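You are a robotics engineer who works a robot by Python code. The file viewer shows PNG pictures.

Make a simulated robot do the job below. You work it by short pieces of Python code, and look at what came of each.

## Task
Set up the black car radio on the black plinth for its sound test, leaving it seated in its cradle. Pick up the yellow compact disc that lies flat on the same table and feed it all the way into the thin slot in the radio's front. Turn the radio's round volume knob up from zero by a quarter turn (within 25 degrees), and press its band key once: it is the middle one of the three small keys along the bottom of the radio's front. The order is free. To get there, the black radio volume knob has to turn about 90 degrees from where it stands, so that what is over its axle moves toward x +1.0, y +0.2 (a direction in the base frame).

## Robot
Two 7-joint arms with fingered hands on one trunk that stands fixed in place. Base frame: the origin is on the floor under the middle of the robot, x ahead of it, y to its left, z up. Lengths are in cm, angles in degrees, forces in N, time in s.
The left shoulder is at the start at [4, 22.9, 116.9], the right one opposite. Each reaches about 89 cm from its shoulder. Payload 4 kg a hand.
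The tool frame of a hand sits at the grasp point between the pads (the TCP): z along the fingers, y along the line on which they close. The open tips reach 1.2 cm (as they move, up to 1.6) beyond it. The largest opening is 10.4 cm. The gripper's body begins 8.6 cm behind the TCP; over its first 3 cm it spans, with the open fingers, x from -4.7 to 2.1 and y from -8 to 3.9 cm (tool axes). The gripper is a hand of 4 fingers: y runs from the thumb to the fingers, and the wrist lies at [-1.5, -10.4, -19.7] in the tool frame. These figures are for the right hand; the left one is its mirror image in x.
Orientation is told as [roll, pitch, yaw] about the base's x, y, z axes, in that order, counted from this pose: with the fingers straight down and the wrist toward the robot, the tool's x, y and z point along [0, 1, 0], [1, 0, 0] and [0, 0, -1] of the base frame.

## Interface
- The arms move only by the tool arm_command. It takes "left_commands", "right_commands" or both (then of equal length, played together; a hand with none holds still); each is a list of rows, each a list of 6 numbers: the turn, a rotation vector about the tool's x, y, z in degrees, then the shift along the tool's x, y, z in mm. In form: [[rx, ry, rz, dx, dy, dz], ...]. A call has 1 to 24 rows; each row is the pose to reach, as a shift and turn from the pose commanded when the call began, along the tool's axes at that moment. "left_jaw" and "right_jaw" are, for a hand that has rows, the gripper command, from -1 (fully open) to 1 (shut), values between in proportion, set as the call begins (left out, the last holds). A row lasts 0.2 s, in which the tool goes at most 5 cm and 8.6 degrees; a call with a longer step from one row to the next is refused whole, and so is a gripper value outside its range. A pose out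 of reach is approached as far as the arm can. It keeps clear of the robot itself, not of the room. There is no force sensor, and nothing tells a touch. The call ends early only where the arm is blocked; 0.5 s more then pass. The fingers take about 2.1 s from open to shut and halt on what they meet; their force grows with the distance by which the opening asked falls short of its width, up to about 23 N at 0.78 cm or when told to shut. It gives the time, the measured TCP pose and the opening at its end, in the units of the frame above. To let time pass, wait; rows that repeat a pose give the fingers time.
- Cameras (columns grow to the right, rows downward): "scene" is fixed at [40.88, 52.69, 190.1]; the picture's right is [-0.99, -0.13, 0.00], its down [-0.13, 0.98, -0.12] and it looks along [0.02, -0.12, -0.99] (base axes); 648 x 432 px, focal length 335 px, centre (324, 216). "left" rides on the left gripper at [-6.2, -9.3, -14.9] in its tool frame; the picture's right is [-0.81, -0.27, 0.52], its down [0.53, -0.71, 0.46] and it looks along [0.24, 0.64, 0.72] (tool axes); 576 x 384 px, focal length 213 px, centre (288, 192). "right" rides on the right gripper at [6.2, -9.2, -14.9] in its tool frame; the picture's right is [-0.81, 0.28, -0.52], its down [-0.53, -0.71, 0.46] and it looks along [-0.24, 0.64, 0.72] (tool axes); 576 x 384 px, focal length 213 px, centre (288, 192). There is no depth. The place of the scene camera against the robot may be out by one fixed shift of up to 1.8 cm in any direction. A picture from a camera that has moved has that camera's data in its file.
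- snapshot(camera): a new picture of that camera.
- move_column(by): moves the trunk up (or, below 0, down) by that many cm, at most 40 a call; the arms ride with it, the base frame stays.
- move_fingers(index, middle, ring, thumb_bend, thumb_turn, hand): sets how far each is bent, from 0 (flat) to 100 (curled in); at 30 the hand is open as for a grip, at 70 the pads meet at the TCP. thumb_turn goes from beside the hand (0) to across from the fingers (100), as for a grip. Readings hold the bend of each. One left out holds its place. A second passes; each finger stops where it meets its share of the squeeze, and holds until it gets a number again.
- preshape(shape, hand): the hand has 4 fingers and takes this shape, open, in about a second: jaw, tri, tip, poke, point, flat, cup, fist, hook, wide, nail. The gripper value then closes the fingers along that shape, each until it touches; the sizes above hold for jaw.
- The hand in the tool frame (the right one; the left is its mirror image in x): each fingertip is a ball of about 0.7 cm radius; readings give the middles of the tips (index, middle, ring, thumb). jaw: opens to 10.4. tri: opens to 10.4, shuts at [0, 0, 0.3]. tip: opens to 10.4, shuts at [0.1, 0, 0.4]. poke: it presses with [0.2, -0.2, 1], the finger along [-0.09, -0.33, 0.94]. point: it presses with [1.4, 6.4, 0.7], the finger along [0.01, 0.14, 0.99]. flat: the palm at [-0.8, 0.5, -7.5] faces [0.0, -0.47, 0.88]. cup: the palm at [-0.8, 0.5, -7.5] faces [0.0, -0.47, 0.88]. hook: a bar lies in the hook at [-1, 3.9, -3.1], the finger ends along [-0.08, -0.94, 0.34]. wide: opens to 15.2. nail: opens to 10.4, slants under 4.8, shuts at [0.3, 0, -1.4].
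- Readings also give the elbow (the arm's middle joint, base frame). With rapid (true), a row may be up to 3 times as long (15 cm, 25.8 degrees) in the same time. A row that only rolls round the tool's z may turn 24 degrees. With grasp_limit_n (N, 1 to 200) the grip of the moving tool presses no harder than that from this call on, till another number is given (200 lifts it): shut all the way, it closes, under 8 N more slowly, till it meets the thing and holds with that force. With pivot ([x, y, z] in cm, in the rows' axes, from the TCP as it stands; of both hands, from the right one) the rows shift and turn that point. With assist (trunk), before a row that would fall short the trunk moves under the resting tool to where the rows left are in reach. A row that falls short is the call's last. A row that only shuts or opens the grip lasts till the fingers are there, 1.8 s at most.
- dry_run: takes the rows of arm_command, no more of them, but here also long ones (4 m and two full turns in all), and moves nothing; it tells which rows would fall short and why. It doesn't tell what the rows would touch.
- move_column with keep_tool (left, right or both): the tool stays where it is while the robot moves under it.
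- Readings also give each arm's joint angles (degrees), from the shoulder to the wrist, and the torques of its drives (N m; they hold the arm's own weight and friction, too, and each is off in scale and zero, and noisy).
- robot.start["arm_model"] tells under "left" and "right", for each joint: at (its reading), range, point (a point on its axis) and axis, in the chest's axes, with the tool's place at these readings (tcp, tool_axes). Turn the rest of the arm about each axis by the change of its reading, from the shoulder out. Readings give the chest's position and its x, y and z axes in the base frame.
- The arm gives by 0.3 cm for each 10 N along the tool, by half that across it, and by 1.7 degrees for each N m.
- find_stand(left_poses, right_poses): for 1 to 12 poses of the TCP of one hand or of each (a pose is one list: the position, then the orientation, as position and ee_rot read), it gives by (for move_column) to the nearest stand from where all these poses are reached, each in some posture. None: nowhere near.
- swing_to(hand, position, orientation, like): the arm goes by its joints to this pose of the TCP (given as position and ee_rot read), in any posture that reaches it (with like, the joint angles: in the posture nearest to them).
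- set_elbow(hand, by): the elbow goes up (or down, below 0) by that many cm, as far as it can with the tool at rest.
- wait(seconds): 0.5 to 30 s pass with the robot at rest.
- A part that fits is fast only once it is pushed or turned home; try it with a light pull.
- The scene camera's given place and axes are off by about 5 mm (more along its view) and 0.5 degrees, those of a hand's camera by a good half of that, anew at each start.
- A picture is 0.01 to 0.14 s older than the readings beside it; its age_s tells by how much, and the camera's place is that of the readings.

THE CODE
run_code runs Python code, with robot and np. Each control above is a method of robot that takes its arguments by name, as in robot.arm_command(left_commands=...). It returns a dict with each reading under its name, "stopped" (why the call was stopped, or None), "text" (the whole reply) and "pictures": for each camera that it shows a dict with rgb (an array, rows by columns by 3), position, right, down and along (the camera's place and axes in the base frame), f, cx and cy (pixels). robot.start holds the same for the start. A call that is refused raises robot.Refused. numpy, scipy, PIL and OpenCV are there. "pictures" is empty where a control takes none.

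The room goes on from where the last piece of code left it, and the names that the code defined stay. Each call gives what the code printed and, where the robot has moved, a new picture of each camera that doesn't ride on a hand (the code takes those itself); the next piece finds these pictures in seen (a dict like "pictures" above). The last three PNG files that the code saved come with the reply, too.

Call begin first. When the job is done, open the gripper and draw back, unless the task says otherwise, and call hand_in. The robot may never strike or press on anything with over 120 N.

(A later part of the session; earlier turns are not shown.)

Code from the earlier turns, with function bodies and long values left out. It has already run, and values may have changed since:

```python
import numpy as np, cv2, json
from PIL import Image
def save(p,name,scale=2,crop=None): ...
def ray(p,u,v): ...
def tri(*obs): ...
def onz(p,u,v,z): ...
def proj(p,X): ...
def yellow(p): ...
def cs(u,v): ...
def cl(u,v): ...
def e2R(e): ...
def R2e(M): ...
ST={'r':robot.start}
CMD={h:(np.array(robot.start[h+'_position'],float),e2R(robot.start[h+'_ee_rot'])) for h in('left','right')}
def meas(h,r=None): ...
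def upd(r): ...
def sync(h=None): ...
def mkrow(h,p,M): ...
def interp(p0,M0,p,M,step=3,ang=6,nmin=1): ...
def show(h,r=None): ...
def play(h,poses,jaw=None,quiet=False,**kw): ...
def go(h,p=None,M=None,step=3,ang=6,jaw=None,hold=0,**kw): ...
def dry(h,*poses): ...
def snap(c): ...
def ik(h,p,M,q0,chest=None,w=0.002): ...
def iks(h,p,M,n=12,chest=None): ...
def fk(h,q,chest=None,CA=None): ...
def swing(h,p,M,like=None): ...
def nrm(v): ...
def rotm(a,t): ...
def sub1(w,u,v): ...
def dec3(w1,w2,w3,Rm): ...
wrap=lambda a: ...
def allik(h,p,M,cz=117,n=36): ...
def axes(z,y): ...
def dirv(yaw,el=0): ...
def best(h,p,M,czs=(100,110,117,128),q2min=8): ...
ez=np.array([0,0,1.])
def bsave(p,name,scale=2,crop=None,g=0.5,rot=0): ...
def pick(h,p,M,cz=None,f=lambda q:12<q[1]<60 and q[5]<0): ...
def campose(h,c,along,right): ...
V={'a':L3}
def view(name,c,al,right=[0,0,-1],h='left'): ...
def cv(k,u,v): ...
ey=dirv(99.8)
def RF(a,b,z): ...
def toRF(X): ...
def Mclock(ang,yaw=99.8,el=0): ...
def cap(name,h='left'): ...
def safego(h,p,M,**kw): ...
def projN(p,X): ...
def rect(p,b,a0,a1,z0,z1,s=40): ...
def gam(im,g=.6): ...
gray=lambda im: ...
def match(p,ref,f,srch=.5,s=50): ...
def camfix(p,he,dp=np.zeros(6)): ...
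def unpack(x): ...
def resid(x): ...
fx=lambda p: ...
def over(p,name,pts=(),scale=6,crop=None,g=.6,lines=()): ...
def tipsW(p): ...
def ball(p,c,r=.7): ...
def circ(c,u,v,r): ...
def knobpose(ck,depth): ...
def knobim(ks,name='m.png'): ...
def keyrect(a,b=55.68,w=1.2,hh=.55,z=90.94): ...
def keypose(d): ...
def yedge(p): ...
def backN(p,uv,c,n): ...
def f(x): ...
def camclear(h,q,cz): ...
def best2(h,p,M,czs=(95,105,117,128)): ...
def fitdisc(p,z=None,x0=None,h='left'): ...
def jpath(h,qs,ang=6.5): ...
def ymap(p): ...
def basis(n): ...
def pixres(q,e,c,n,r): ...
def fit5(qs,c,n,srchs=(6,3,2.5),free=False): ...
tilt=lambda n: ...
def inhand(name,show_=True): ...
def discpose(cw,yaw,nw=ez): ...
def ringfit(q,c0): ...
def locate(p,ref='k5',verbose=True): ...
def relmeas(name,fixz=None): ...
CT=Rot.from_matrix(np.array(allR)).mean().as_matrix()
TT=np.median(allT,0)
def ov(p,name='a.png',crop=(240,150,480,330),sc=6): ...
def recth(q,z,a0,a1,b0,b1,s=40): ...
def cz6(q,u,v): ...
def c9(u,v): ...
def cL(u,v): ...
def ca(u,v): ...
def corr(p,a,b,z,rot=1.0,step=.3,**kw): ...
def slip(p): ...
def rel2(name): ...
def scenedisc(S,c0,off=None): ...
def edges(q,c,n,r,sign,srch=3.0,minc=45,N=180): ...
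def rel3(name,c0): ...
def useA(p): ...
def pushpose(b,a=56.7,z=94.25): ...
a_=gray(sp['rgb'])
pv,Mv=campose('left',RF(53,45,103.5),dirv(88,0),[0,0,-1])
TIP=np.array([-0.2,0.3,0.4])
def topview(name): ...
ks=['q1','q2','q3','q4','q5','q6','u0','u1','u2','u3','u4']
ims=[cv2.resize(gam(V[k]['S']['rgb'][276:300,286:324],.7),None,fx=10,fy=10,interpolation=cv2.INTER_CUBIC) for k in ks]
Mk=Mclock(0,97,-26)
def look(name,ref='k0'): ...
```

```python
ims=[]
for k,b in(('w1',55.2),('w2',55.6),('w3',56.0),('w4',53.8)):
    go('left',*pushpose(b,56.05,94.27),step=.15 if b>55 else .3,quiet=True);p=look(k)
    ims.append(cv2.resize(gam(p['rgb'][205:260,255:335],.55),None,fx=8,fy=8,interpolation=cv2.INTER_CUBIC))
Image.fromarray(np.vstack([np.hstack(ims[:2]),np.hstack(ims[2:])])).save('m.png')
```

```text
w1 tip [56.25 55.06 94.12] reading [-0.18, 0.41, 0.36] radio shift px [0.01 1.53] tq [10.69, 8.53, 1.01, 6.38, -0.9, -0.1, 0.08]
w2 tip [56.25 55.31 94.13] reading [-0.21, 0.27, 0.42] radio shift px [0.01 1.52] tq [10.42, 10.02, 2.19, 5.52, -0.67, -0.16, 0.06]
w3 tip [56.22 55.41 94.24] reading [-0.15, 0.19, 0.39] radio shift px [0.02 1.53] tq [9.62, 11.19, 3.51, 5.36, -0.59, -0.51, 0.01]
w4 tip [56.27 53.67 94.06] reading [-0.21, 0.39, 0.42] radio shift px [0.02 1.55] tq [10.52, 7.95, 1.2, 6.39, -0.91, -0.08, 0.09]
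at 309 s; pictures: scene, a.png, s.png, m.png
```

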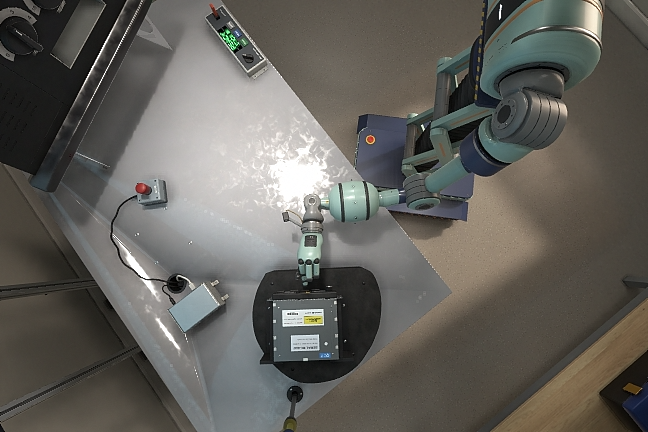

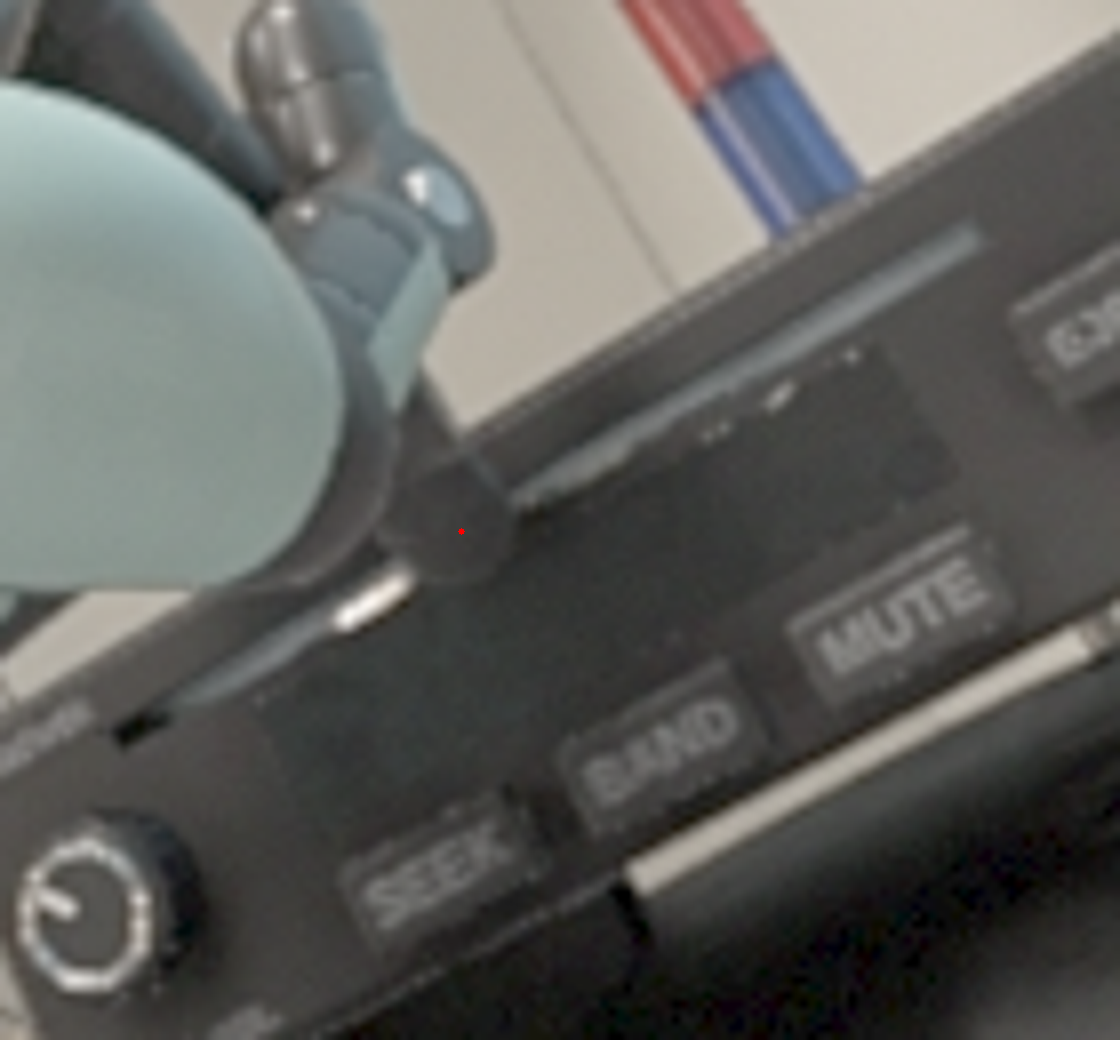

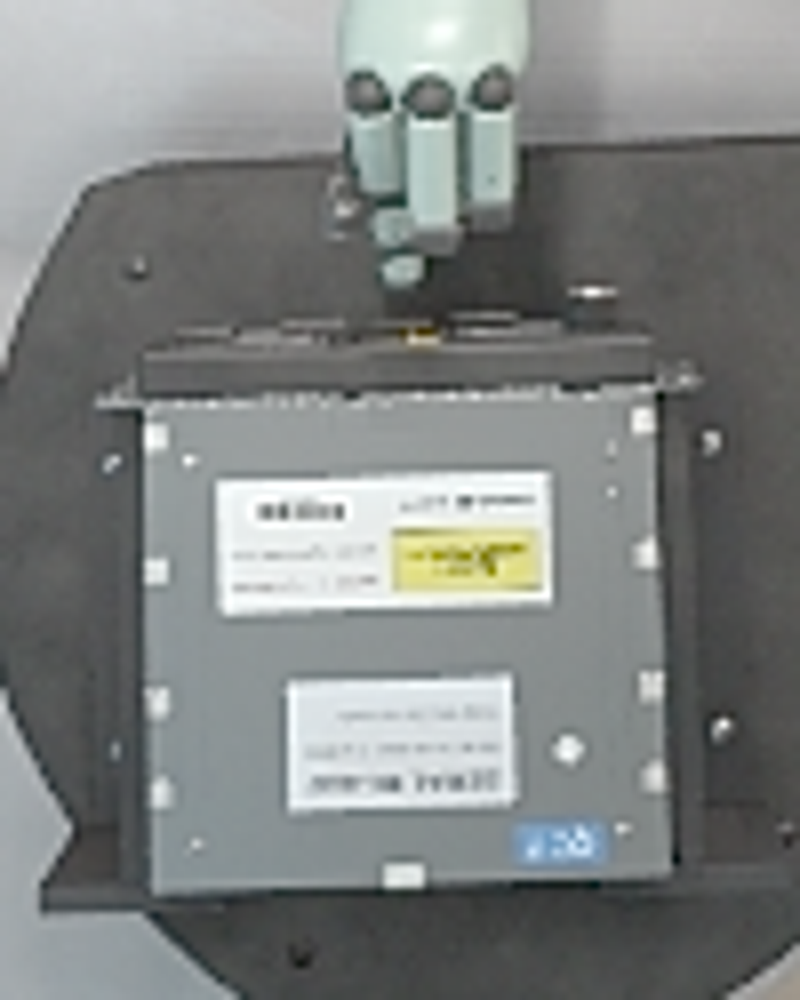

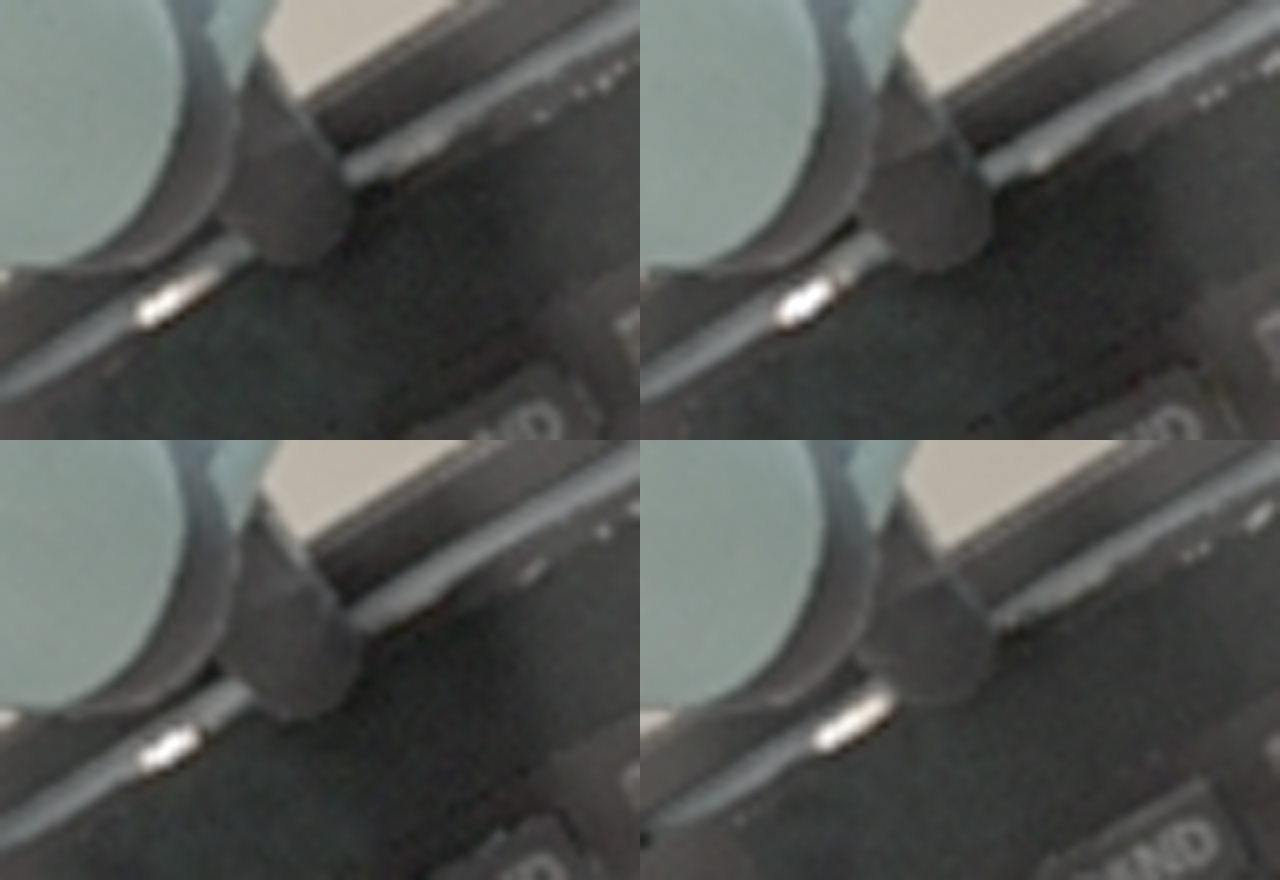

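```python
def ycount(S): return round(float(np.clip(ymap(S)[286:296,296:316]-10,0,None).sum()/110),2)
print([(k,ycount(V[k]['S'])) for k in('u0','u4','w0','w1','w2','w3','w4')])
ims=[]
for j,z in enumerate((94.47,94.67)):
    go('left',*pushpose(54.5,55.95,z),step=.4,quiet=True)
    for k,b in(('a',55.45),('b',55.95),('c',54.0)):
        go('left',*pushpose(b,55.95,z),step=.15 if b>55 else .4,quiet=True);p=look('x%d%s'%(j,k));print('    yellow',ycount(p['S']))
        ims.append(cv2.resize(gam(p['S']['rgb'][276:300,286:324],.7),None,fx=10,fy=10,interpolation=cv2.INTER_CUBIC))
    if ycount(p['S'])<0.15:break
Image.fromarray(np.vstack([np.hstack(ims[3*j:3*j+3]) for j in range(len(ims)//3)])).save('m.png')
```

```text
[('u0', 2.44), ('u4', 2.12), ('w0', 1.84), ('w1', 0.53), ('w2', 0.0), ('w3', 0.0), ('w4', 1.23)]
x0a tip [56.1  55.15 94.35] reading [-0.21, 0.39, 0.42] radio shift px [0.02 1.54] tq [10.38, 8.86, 1.46, 5.9, -0.96, -0.07, 0.09]
    yellow 0.25
x0b tip [56.15 55.42 94.5 ] reading [-0.16, 0.11, 0.31] radio shift px [0.01 1.53] tq [10.38, 11.17, 2.55, 5.95, -1.03, -0.16, 0.08]
    yellow 0.44
x0c tip [56.19 53.85 94.32] reading [-0.18, 0.26, 0.36] radio shift px [0.02 1.54] tq [10.57, 7.97, 1.39, 6.05, -0.9, -0.07, 0.09]
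    yellow 1.15
x1a tip [56.02 55.3  94.49] reading [-0.18, 0.26, 0.36] radio shift px [0.01 1.53] tq [10.71, 8.81, 1.43, 6.04, -0.96, -0.08, 0.08]
    yellow 0.23
x1b tip [56.07 55.5  94.69] reading [-0.23, -0.06, 0.36] radio shift px [0.01 1.52] tq [10.45, 12.16, 3.81, 5.3, -0.73, 0.02, 0.05]
    yellow 0.13
x1c tip [56.06 53.84 94.55] reading [-0.21, 0.17, 0.27] radio shift px [0.02 1.54] tq [10.65, 8.08, 1.24, 6.17, -0.94, -0.06, 0.05]
    yellow 1.15
at 322 s; pictures: scene, a.png, s.png, m.png
```

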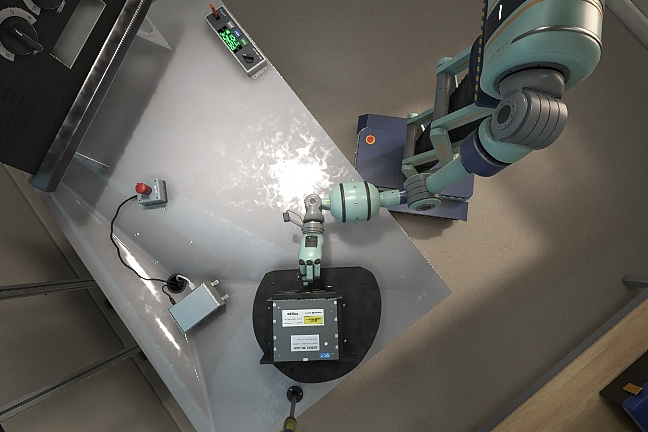

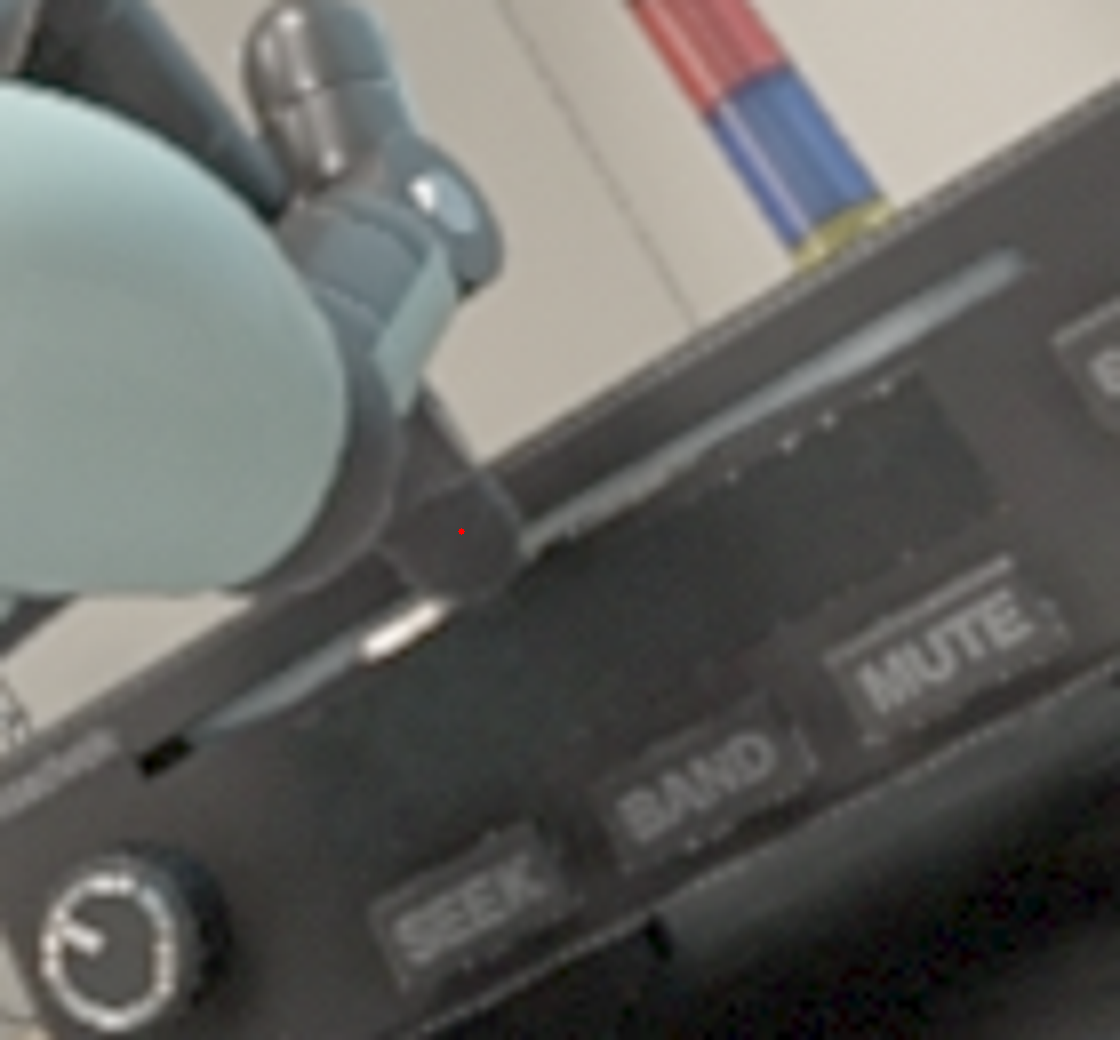

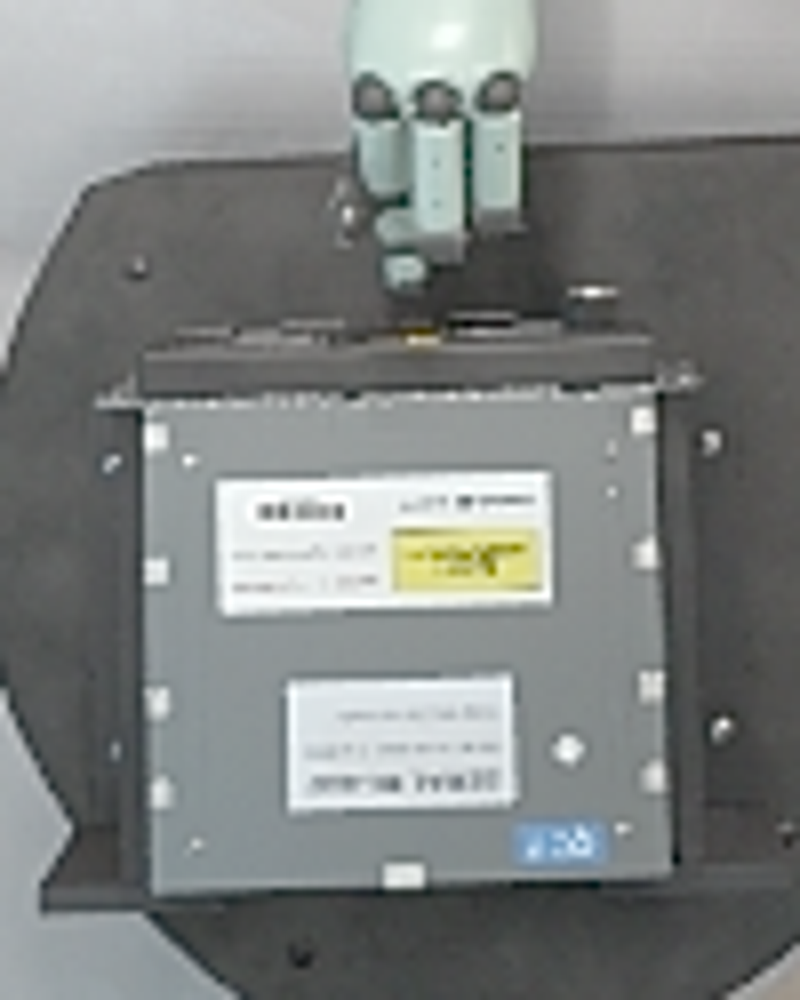

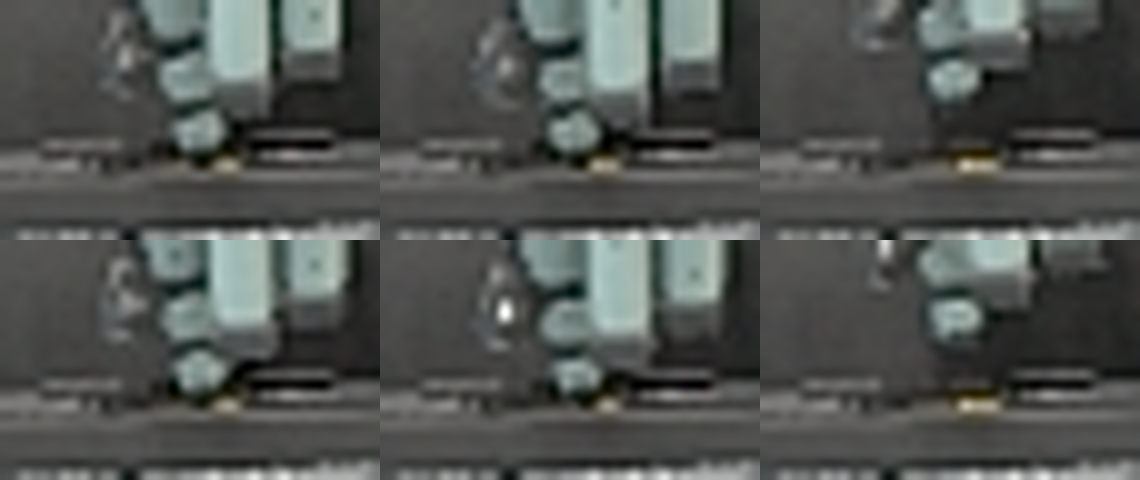

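```python
ims=[]
for j,z in enumerate((94.15,93.95)):
    go('left',*pushpose(54.5,55.85,z),step=.4,quiet=True)
    for k,b in(('a',55.45),('b',55.95),('c',54.0)):
        go('left',*pushpose(b,55.85,z),step=.15 if b>55 else .4,quiet=True);p=look('y%d%s'%(j,k));print('    yellow',ycount(p['S']))
        ims.append(cv2.resize(gam(p['S']['rgb'][276:300,286:324],.7),None,fx=10,fy=10,interpolation=cv2.INTER_CUBIC))
    if ycount(p['S'])<0.15:break
Image.fromarray(np.vstack([np.hstack(ims[3*j:3*j+3]) for j in range(len(ims)//3)])).save('m.png')
```

```text
y0a tip [56.09 55.23 94.1 ] reading [-0.21, 0.17, 0.27] radio shift px [0.01 1.54] tq [10.53, 9.12, 1.41, 6.03, -0.92, -0.12, 0.08]
    yellow 0.07
y0b tip [56.04 55.51 94.15] reading [-0.15, -0.11, 0.32] radio shift px [0.01 1.54] tq [10.39, 11.73, 3.12, 5.68, -0.76, -0.03, 0.1]
    yellow 0.05
y0c tip [55.99 53.93 94.  ] reading [-0.17, 0.16, 0.32] radio shift px [0.02 1.54] tq [10.89, 8.51, 0.89, 6.11, -0.92, -0.09, 0.03]
    yellow 1.08
y1a tip [56.08 55.25 93.92] reading [-0.17, 0.25, 0.3] radio shift px [0.01 1.52] tq [10.94, 8.63, 1.33, 6.29, -0.9, -0.09, 0.07]
    yellow 0.39
y1b tip [56.08 55.42 93.98] reading [-0.18, -0.08, 0.4] radio shift px [0.03 1.52] tq [9.95, 11.27, 3.23, 5.23, -0.46, -0.01, 0.02]
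    yellow 0.19
y1c tip [55.98 53.94 93.83] reading [-0.11, 0.13, 0.25] radio shift px [0.01 1.54] tq [10.83, 8.61, 1.45, 6.05, -0.92, -0.03, 0.07]
    yellow 0.99
at 335 s; pictures: scene, a.png, s.png, m.png
```

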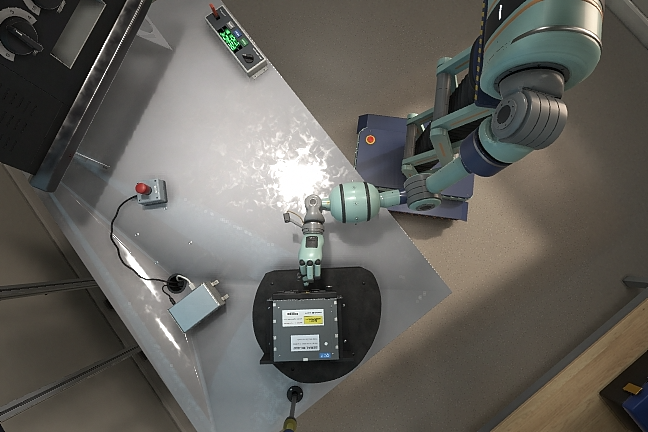

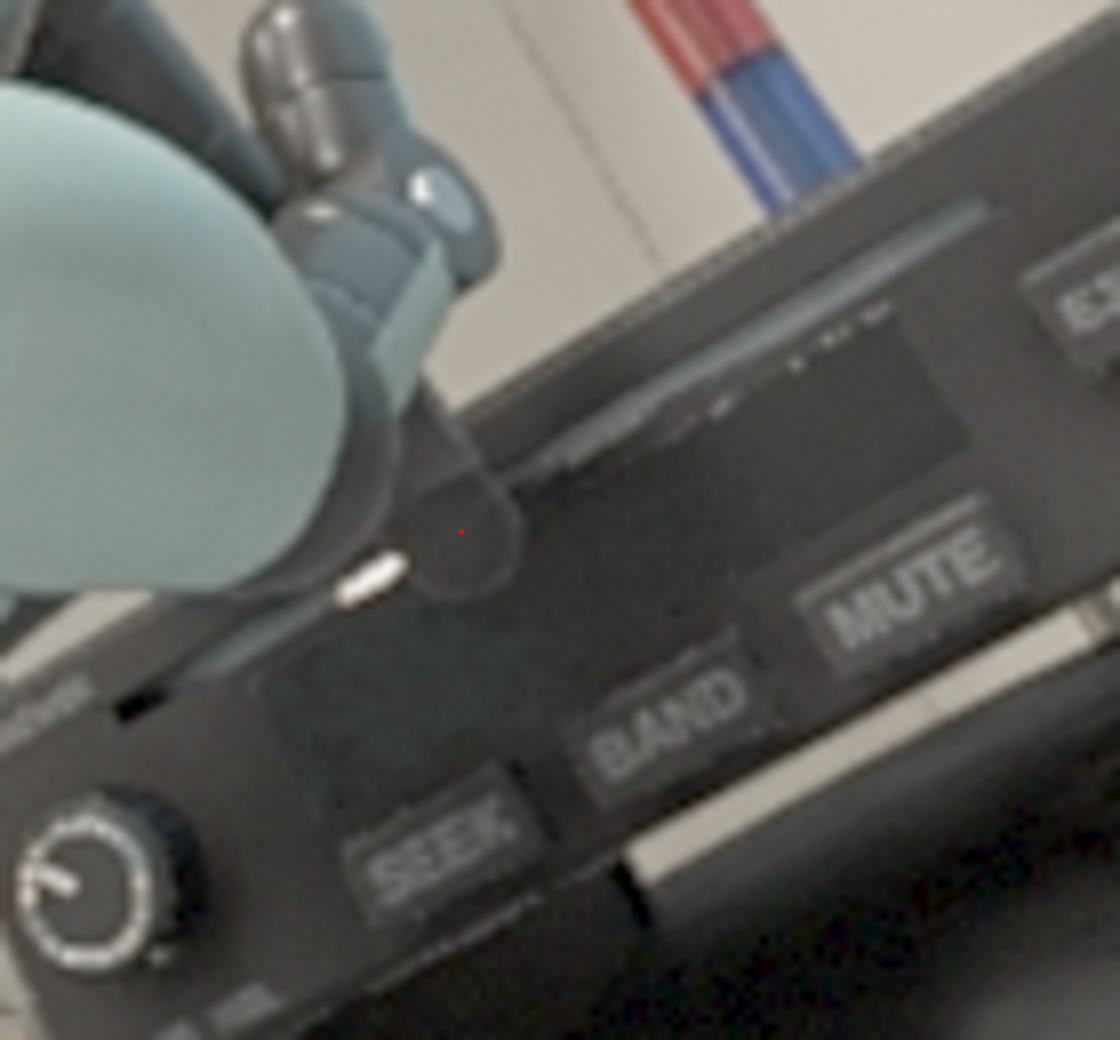

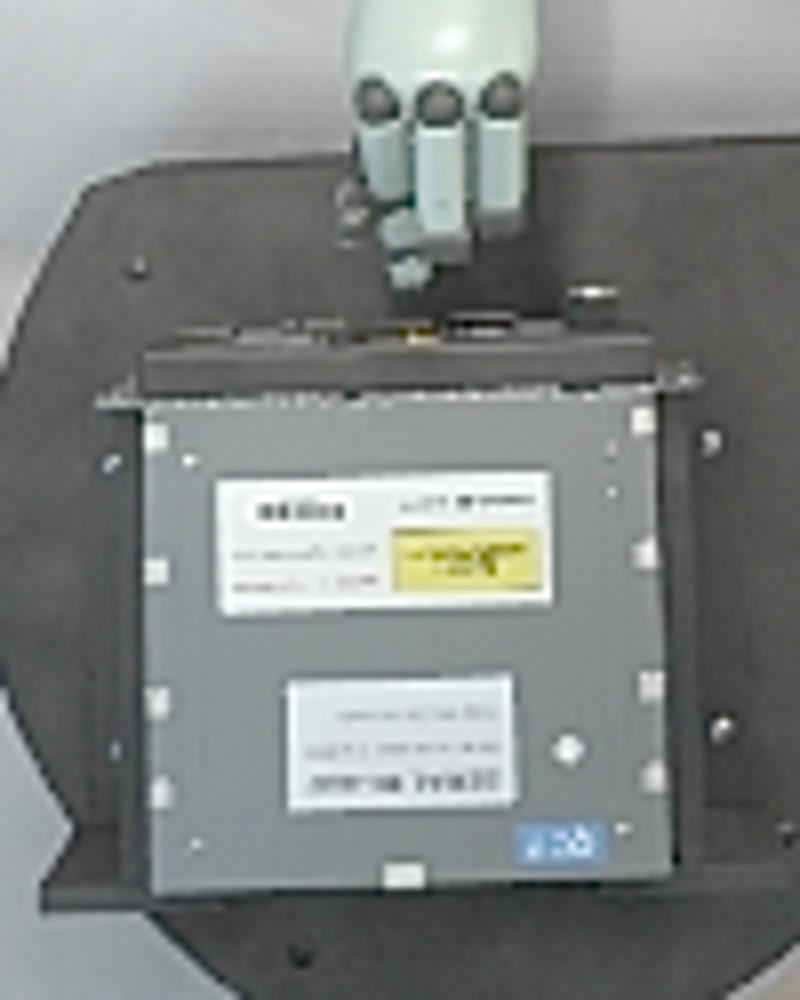

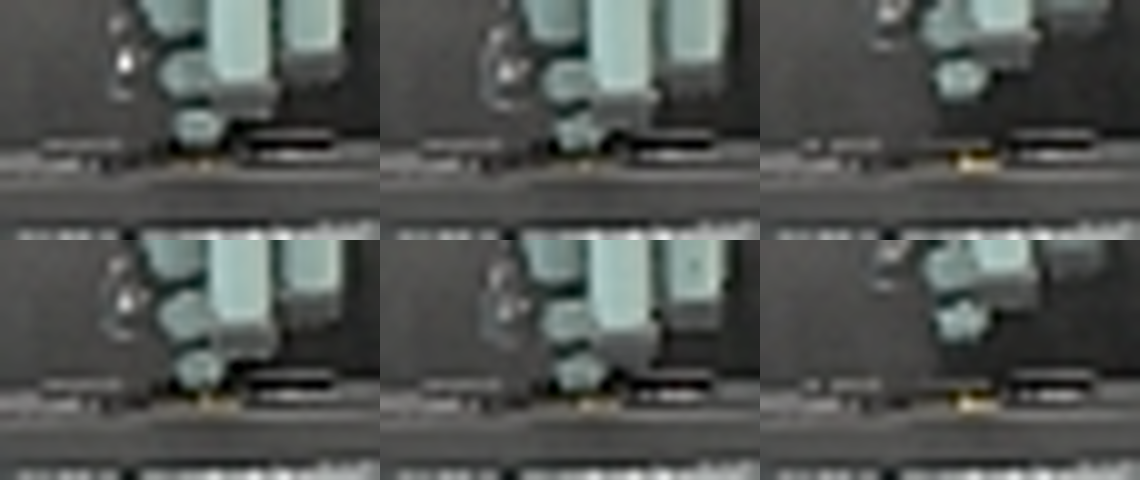

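```python
p=topview('t2')
Image.fromarray(gam(np.vstack([recth(V[k]['q'],94.2,51,62,54.8,57.2,120) for k in('t0','t1','t2')]),.6)).save('m.png')
for k in('t0','t1','t2'):
    im=recth(V[k]['q'],94.2,55.6,56.6,55,57,100).astype(float).mean(1);g=im.mean(1);y=(im[:,0]+im[:,1])/2-im[:,2]
    bs=57-np.arange(len(g))/100;i=g.argmax();j=i+np.argmax(g[i:]<(g[i]+g[-10:].mean())/2);print(k,'rim peak b',bs[i],'outer',bs[j])
```

```text
loc  knob 0.78 seek 0.95 band 0.97 mute 0.97 eject 0.97 logo 0.86 slotR 0.88 corr [ 0.05  0.12  0.01 -0.05 -0.02  0.1 ] res 0.23
t0 rim peak b 55.8 outer 55.71
t1 rim peak b 55.86 outer 55.77
t2 rim peak b 55.87 outer 55.78
at 341 s; pictures: scene, m.png
```

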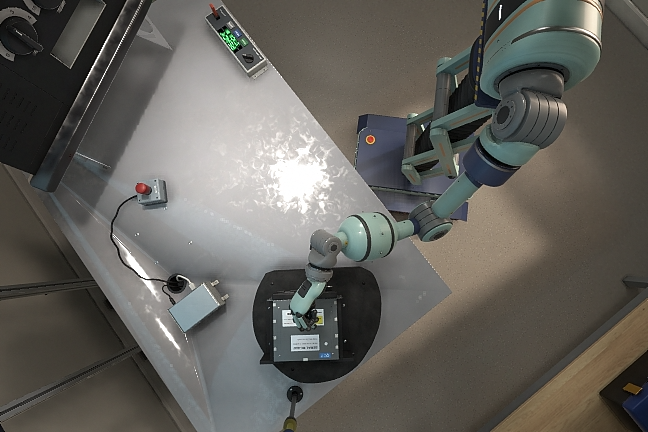

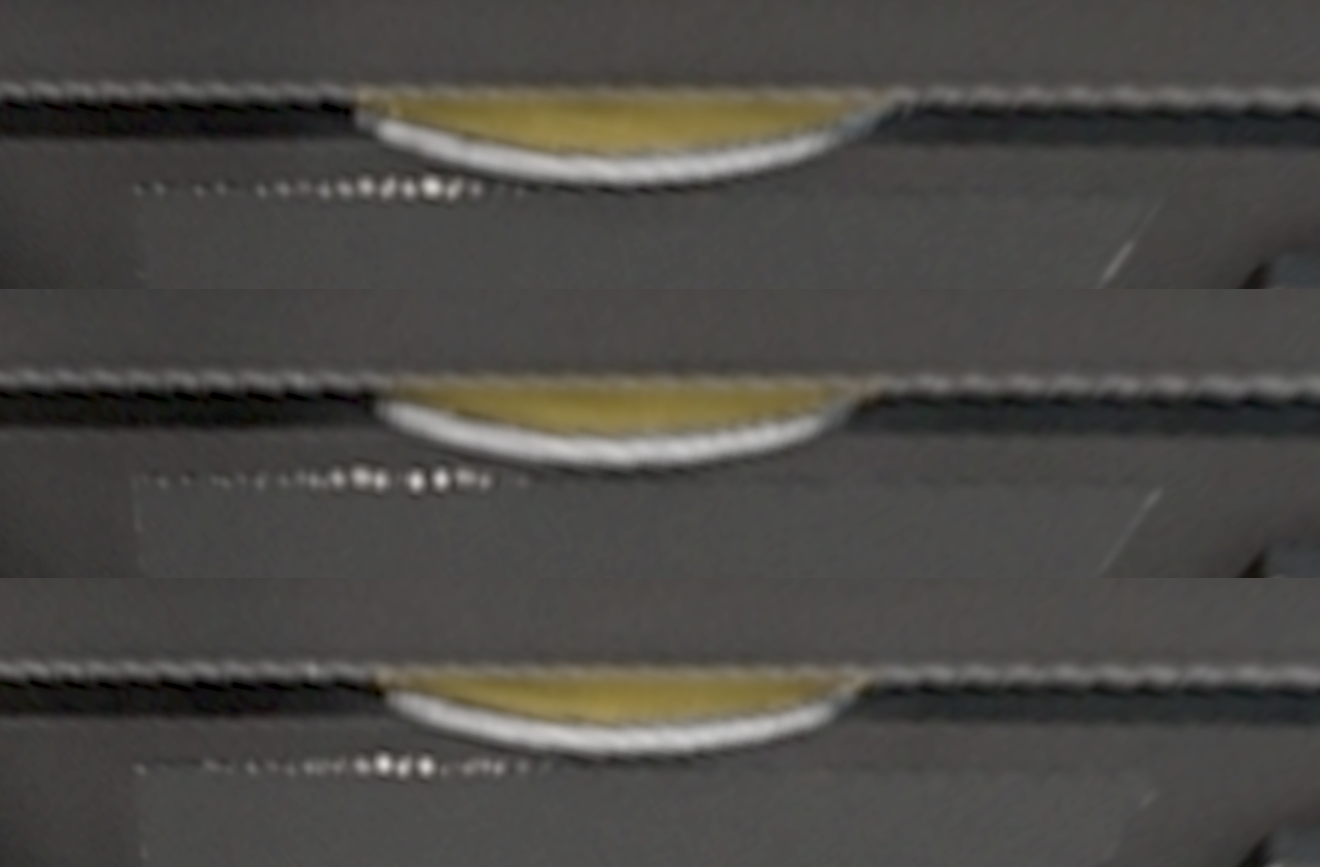

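```python
go('left',CMD['left'][0]-14*ey,step=2,quiet=True)
Mk=Mclock(92,70,0)
safego('left',RF(57,49,102),Mk,step=2,ang=6,quiet=True)
r=upd(robot.move_fingers(index=69,hand='left'));print(r['left_bend'],r['left_fingertips'])
safego('left',*pushpose(51,55.95,94.27),step=1.5,quiet=True)
go('left',*pushpose(54.6,55.95,94.27),step=.5,quiet=True);p=look('z0','k5')
dz=94.2-p['tip'][2];da=56.15-p['tip'][0];print(da,dz,ycount(p['S']))
for k,b in(('z1',55.9),('z2',56.4),('z3',56.9)):
    go('left',*pushpose(b,55.95+da,94.27+dz),step=.15,quiet=True);p=look(k,'k5')
    if abs(p['tip'][2]-94.25)>.5:break
Image.open('a.png').save('b.png')
go('left',*pushpose(55.2,55.95+da,94.27+dz),step=.15,quiet=True)
go('left',*pushpose(53.5,55.95+da,94.27+dz),step=.5,quiet=True);p=look('z4','k5');print(ycount(p['S']))
p=topview('t3')
Image.fromarray(gam(np.vstack([recth(V[k]['q'],94.2,51,62,54.8,57.2,120) for k in('t0','t2','t3')]),.6)).save('m.png')
for k in('t0','t2','t3'):
    im=recth(V[k]['q'],94.2,55.6,56.6,55,57,100).astype(float).mean(1);g=im.mean(1)
    bs=57-np.arange(len(g))/100;i=g.argmax();j=i+np.argmax(g[i:]<(g[i]+g[-10:].mean())/2);print(k,'rim peak b',bs[i],'outer',bs[j])
```

```text
[65.0, 91.0, 95.0, 100.0, 91.0] [[-0.62, 0.66, 0.5], [0.91, -0.3, -4.34], [2.45, -0.72, -5.57], [-2.08, 3.31, -3.59]]
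z0 tip [55.97 54.59 94.24] reading [-0.64, 1.17, 0.62] radio shift px [0.01 1.53] tq [2.73, 12.13, 5.62, 5.16, -0.47, -0.29, 0.05]
0.18125309735918904 -0.040888994387358935 1.4
z1 tip [56.26 55.87 94.23] reading [-0.64, 1.17, 0.62] radio shift px [0.01 1.53] tq [2.75, 13.68, 6.66, 4.55, -0.47, -0.6, 0.05]
z2 tip [56.25 56.   94.27] reading [-0.58, 1.18, 0.74] radio shift px [-0.    1.53] tq [2.93, 14.69, 8.28, 3.05, -0.48, -1.38, -0.07]
z3 tip [56.12 56.08 94.19] reading [-0.55, 1.31, 0.66] radio shift px [0.01 1.53] tq [2.65, 14.81, 10.92, 0.79, -0.39, -2.71, -0.16]
z4 tip [56.17 53.51 94.33] reading [-0.47, 1.21, 0.59] radio shift px [0.01 1.54] tq [3.0, 12.06, 5.83, 5.25, -0.45, -0.18, 0.08]
1.28
  loc  knob 0.83 seek 0.96 band 0.97 mute 0.97 eject 0.97 logo 0.87 slotR 0.92 corr [ 0.09  0.   -0.06 -0.08 -0.06 -0.07] res 0.16
t0 rim peak b 55.8 outer 55.71
t2 rim peak b 55.87 outer 55.78
t3 rim peak b 55.87 outer 55.78
at 367 s; pictures: scene, a.png, s.png, m.png
```

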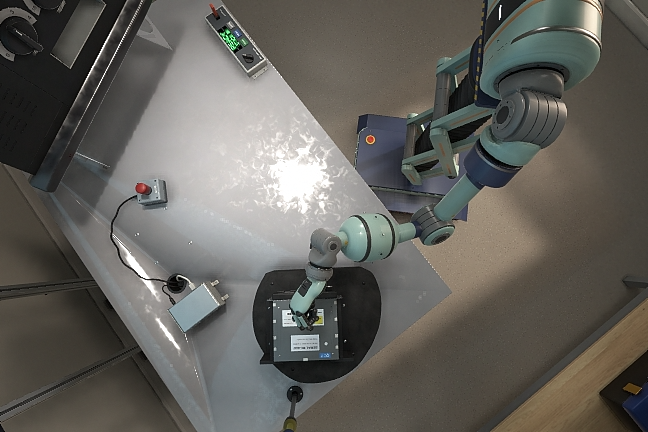

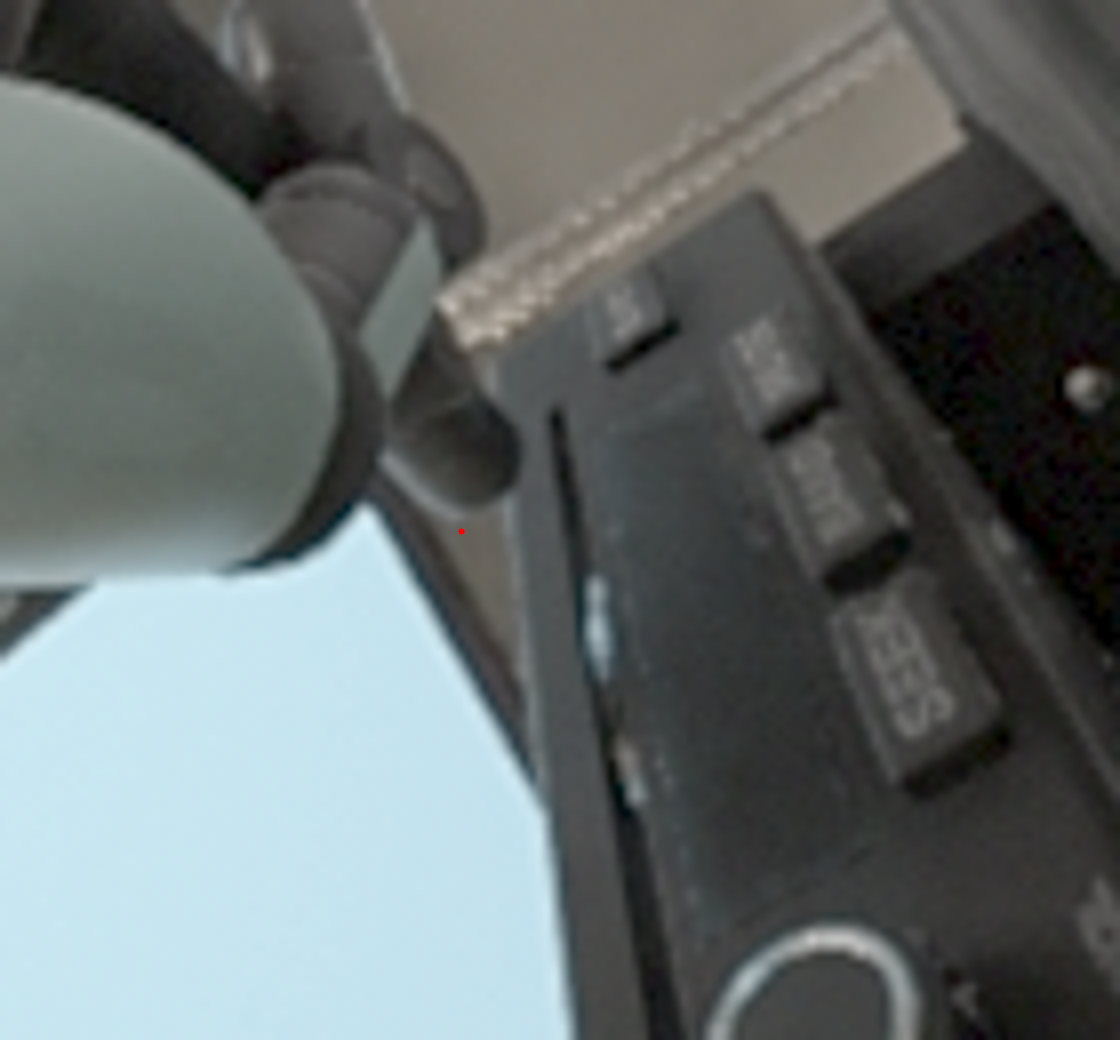

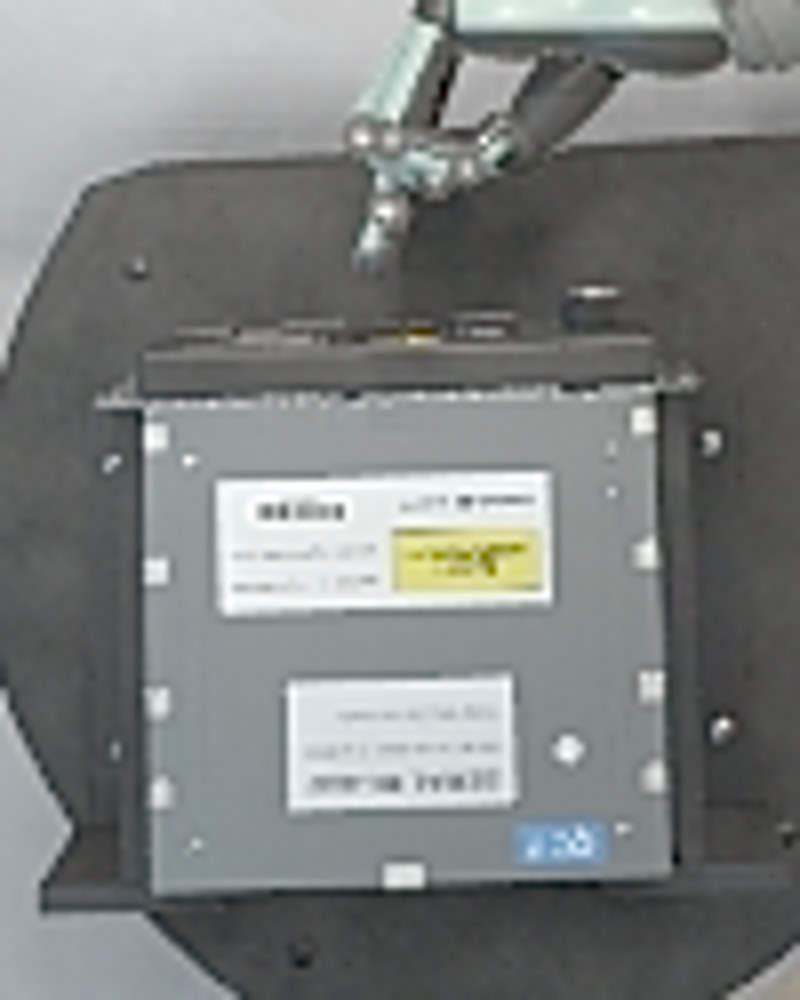

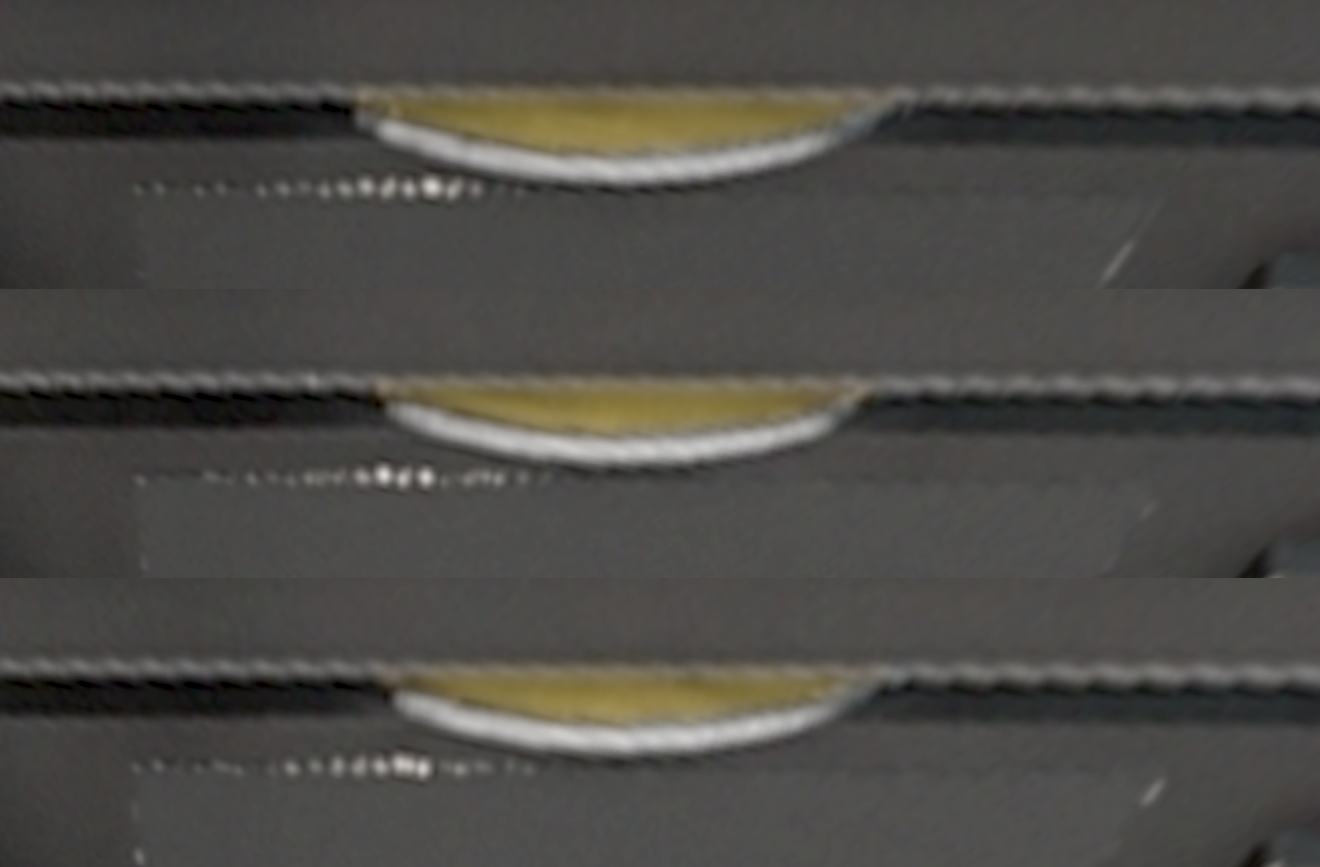

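```python
go('left',CMD['left'][0]-14*ey,step=2,quiet=True)
Mk=Mclock(92,73,0)
safego('left',RF(56,49,102),Mk,step=2,ang=6,quiet=True)
TIP=np.array([-0.55,1.2,0.62])
safego('left',*pushpose(51,56.15,94.2),step=1.5,quiet=True)
go('left',*pushpose(54.6,56.15,94.2),step=.5,quiet=True);p=look('z5','k5')
dz=94.2-p['tip'][2];da=56.2-p['tip'][0];print(da,dz,ycount(p['S']))
ims=[]
if np.linalg.norm(np.array(p['tips'][0])-TIP)<.3:
    for k,b in(('z6',55.7),('z7',56.3),('z8',56.8)):
        go('left',*pushpose(b,56.15+da,94.2+dz),step=.15,quiet=True);p=look(k,'k5')
        ims.append(gam(rect(p['q'],56.13,51,62,93,95.3,110),.55))
    go('left',*pushpose(55.2,56.15+da,94.2+dz),step=.15,quiet=True)
    go('left',*pushpose(53.5,56.15+da,94.2+dz),step=.5,quiet=True);p=look('z9','k5');print(ycount(p['S']))
    ims.append(gam(rect(p['q'],56.13,51,62,93,95.3,110),.55))
    Image.fromarray(np.vstack(ims)).save('b.png')
p=topview('t4')
Image.fromarray(gam(np.vstack([recth(V[k]['q'],94.2,51,62,54.8,57.2,120) for k in('t0','t3','t4')]),.6)).save('m.png')
for k in('t0','t3','t4'):
    im=recth(V[k]['q'],94.2,55.6,56.6,55,57,100).astype(float).mean(1);g=im.mean(1)
    bs=57-np.arange(len(g))/100;i=g.argmax();j=i+np.argmax(g[i:]<(g[i]+g[-10:].mean())/2);print(k,'rim peak b',bs[i],'outer',bs[j])
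```

```text
z5 tip [56.35 54.53 94.22] reading [-0.47, 1.21, 0.59] radio shift px [-0.    1.55] tq [3.22, 12.53, 5.96, 4.52, -0.61, -0.32, 0.08]
-0.14629308505405447 -0.01886743062001983 1.33
z6 tip [56.05 55.63 94.25] reading [-0.47, 1.21, 0.59] radio shift px [0.   1.53] tq [2.67, 13.15, 6.64, 3.9, -0.5, -0.59, 0.03]
z7 tip [55.95 55.81 94.17] reading [-0.44, 1.5, 0.73] radio shift px [-0.01  1.54] tq [2.62, 14.55, 9.45, 1.64, -0.36, -1.78, -0.13]
z8 tip [55.99 55.82 94.14] reading [-0.46, 1.3, 0.69] radio shift px [0.01 1.53] tq [3.62, 15.8, 11.59, -0.31, -0.43, -2.8, -0.17]
z9 tip [56.08 53.45 94.12] reading [-0.46, 1.3, 0.69] radio shift px [-0.    1.52] tq [2.82, 12.87, 5.93, 4.72, -0.56, -0.3, 0.06]
0.88
  loc  knob 0.84 seek 0.95 band 0.97 mute 0.98 eject 0.97 logo 0.86 slotR 0.94 corr [ 0.06  0.03  0.07 -0.05  0.   -0.06] res 0.15
t0 rim peak b 55.8 outer 55.71
t3 rim peak b 55.87 outer 55.78
t4 rim peak b 55.89 outer 55.8
at 392 s; pictures: scene, s.png, b.png, m.png
```

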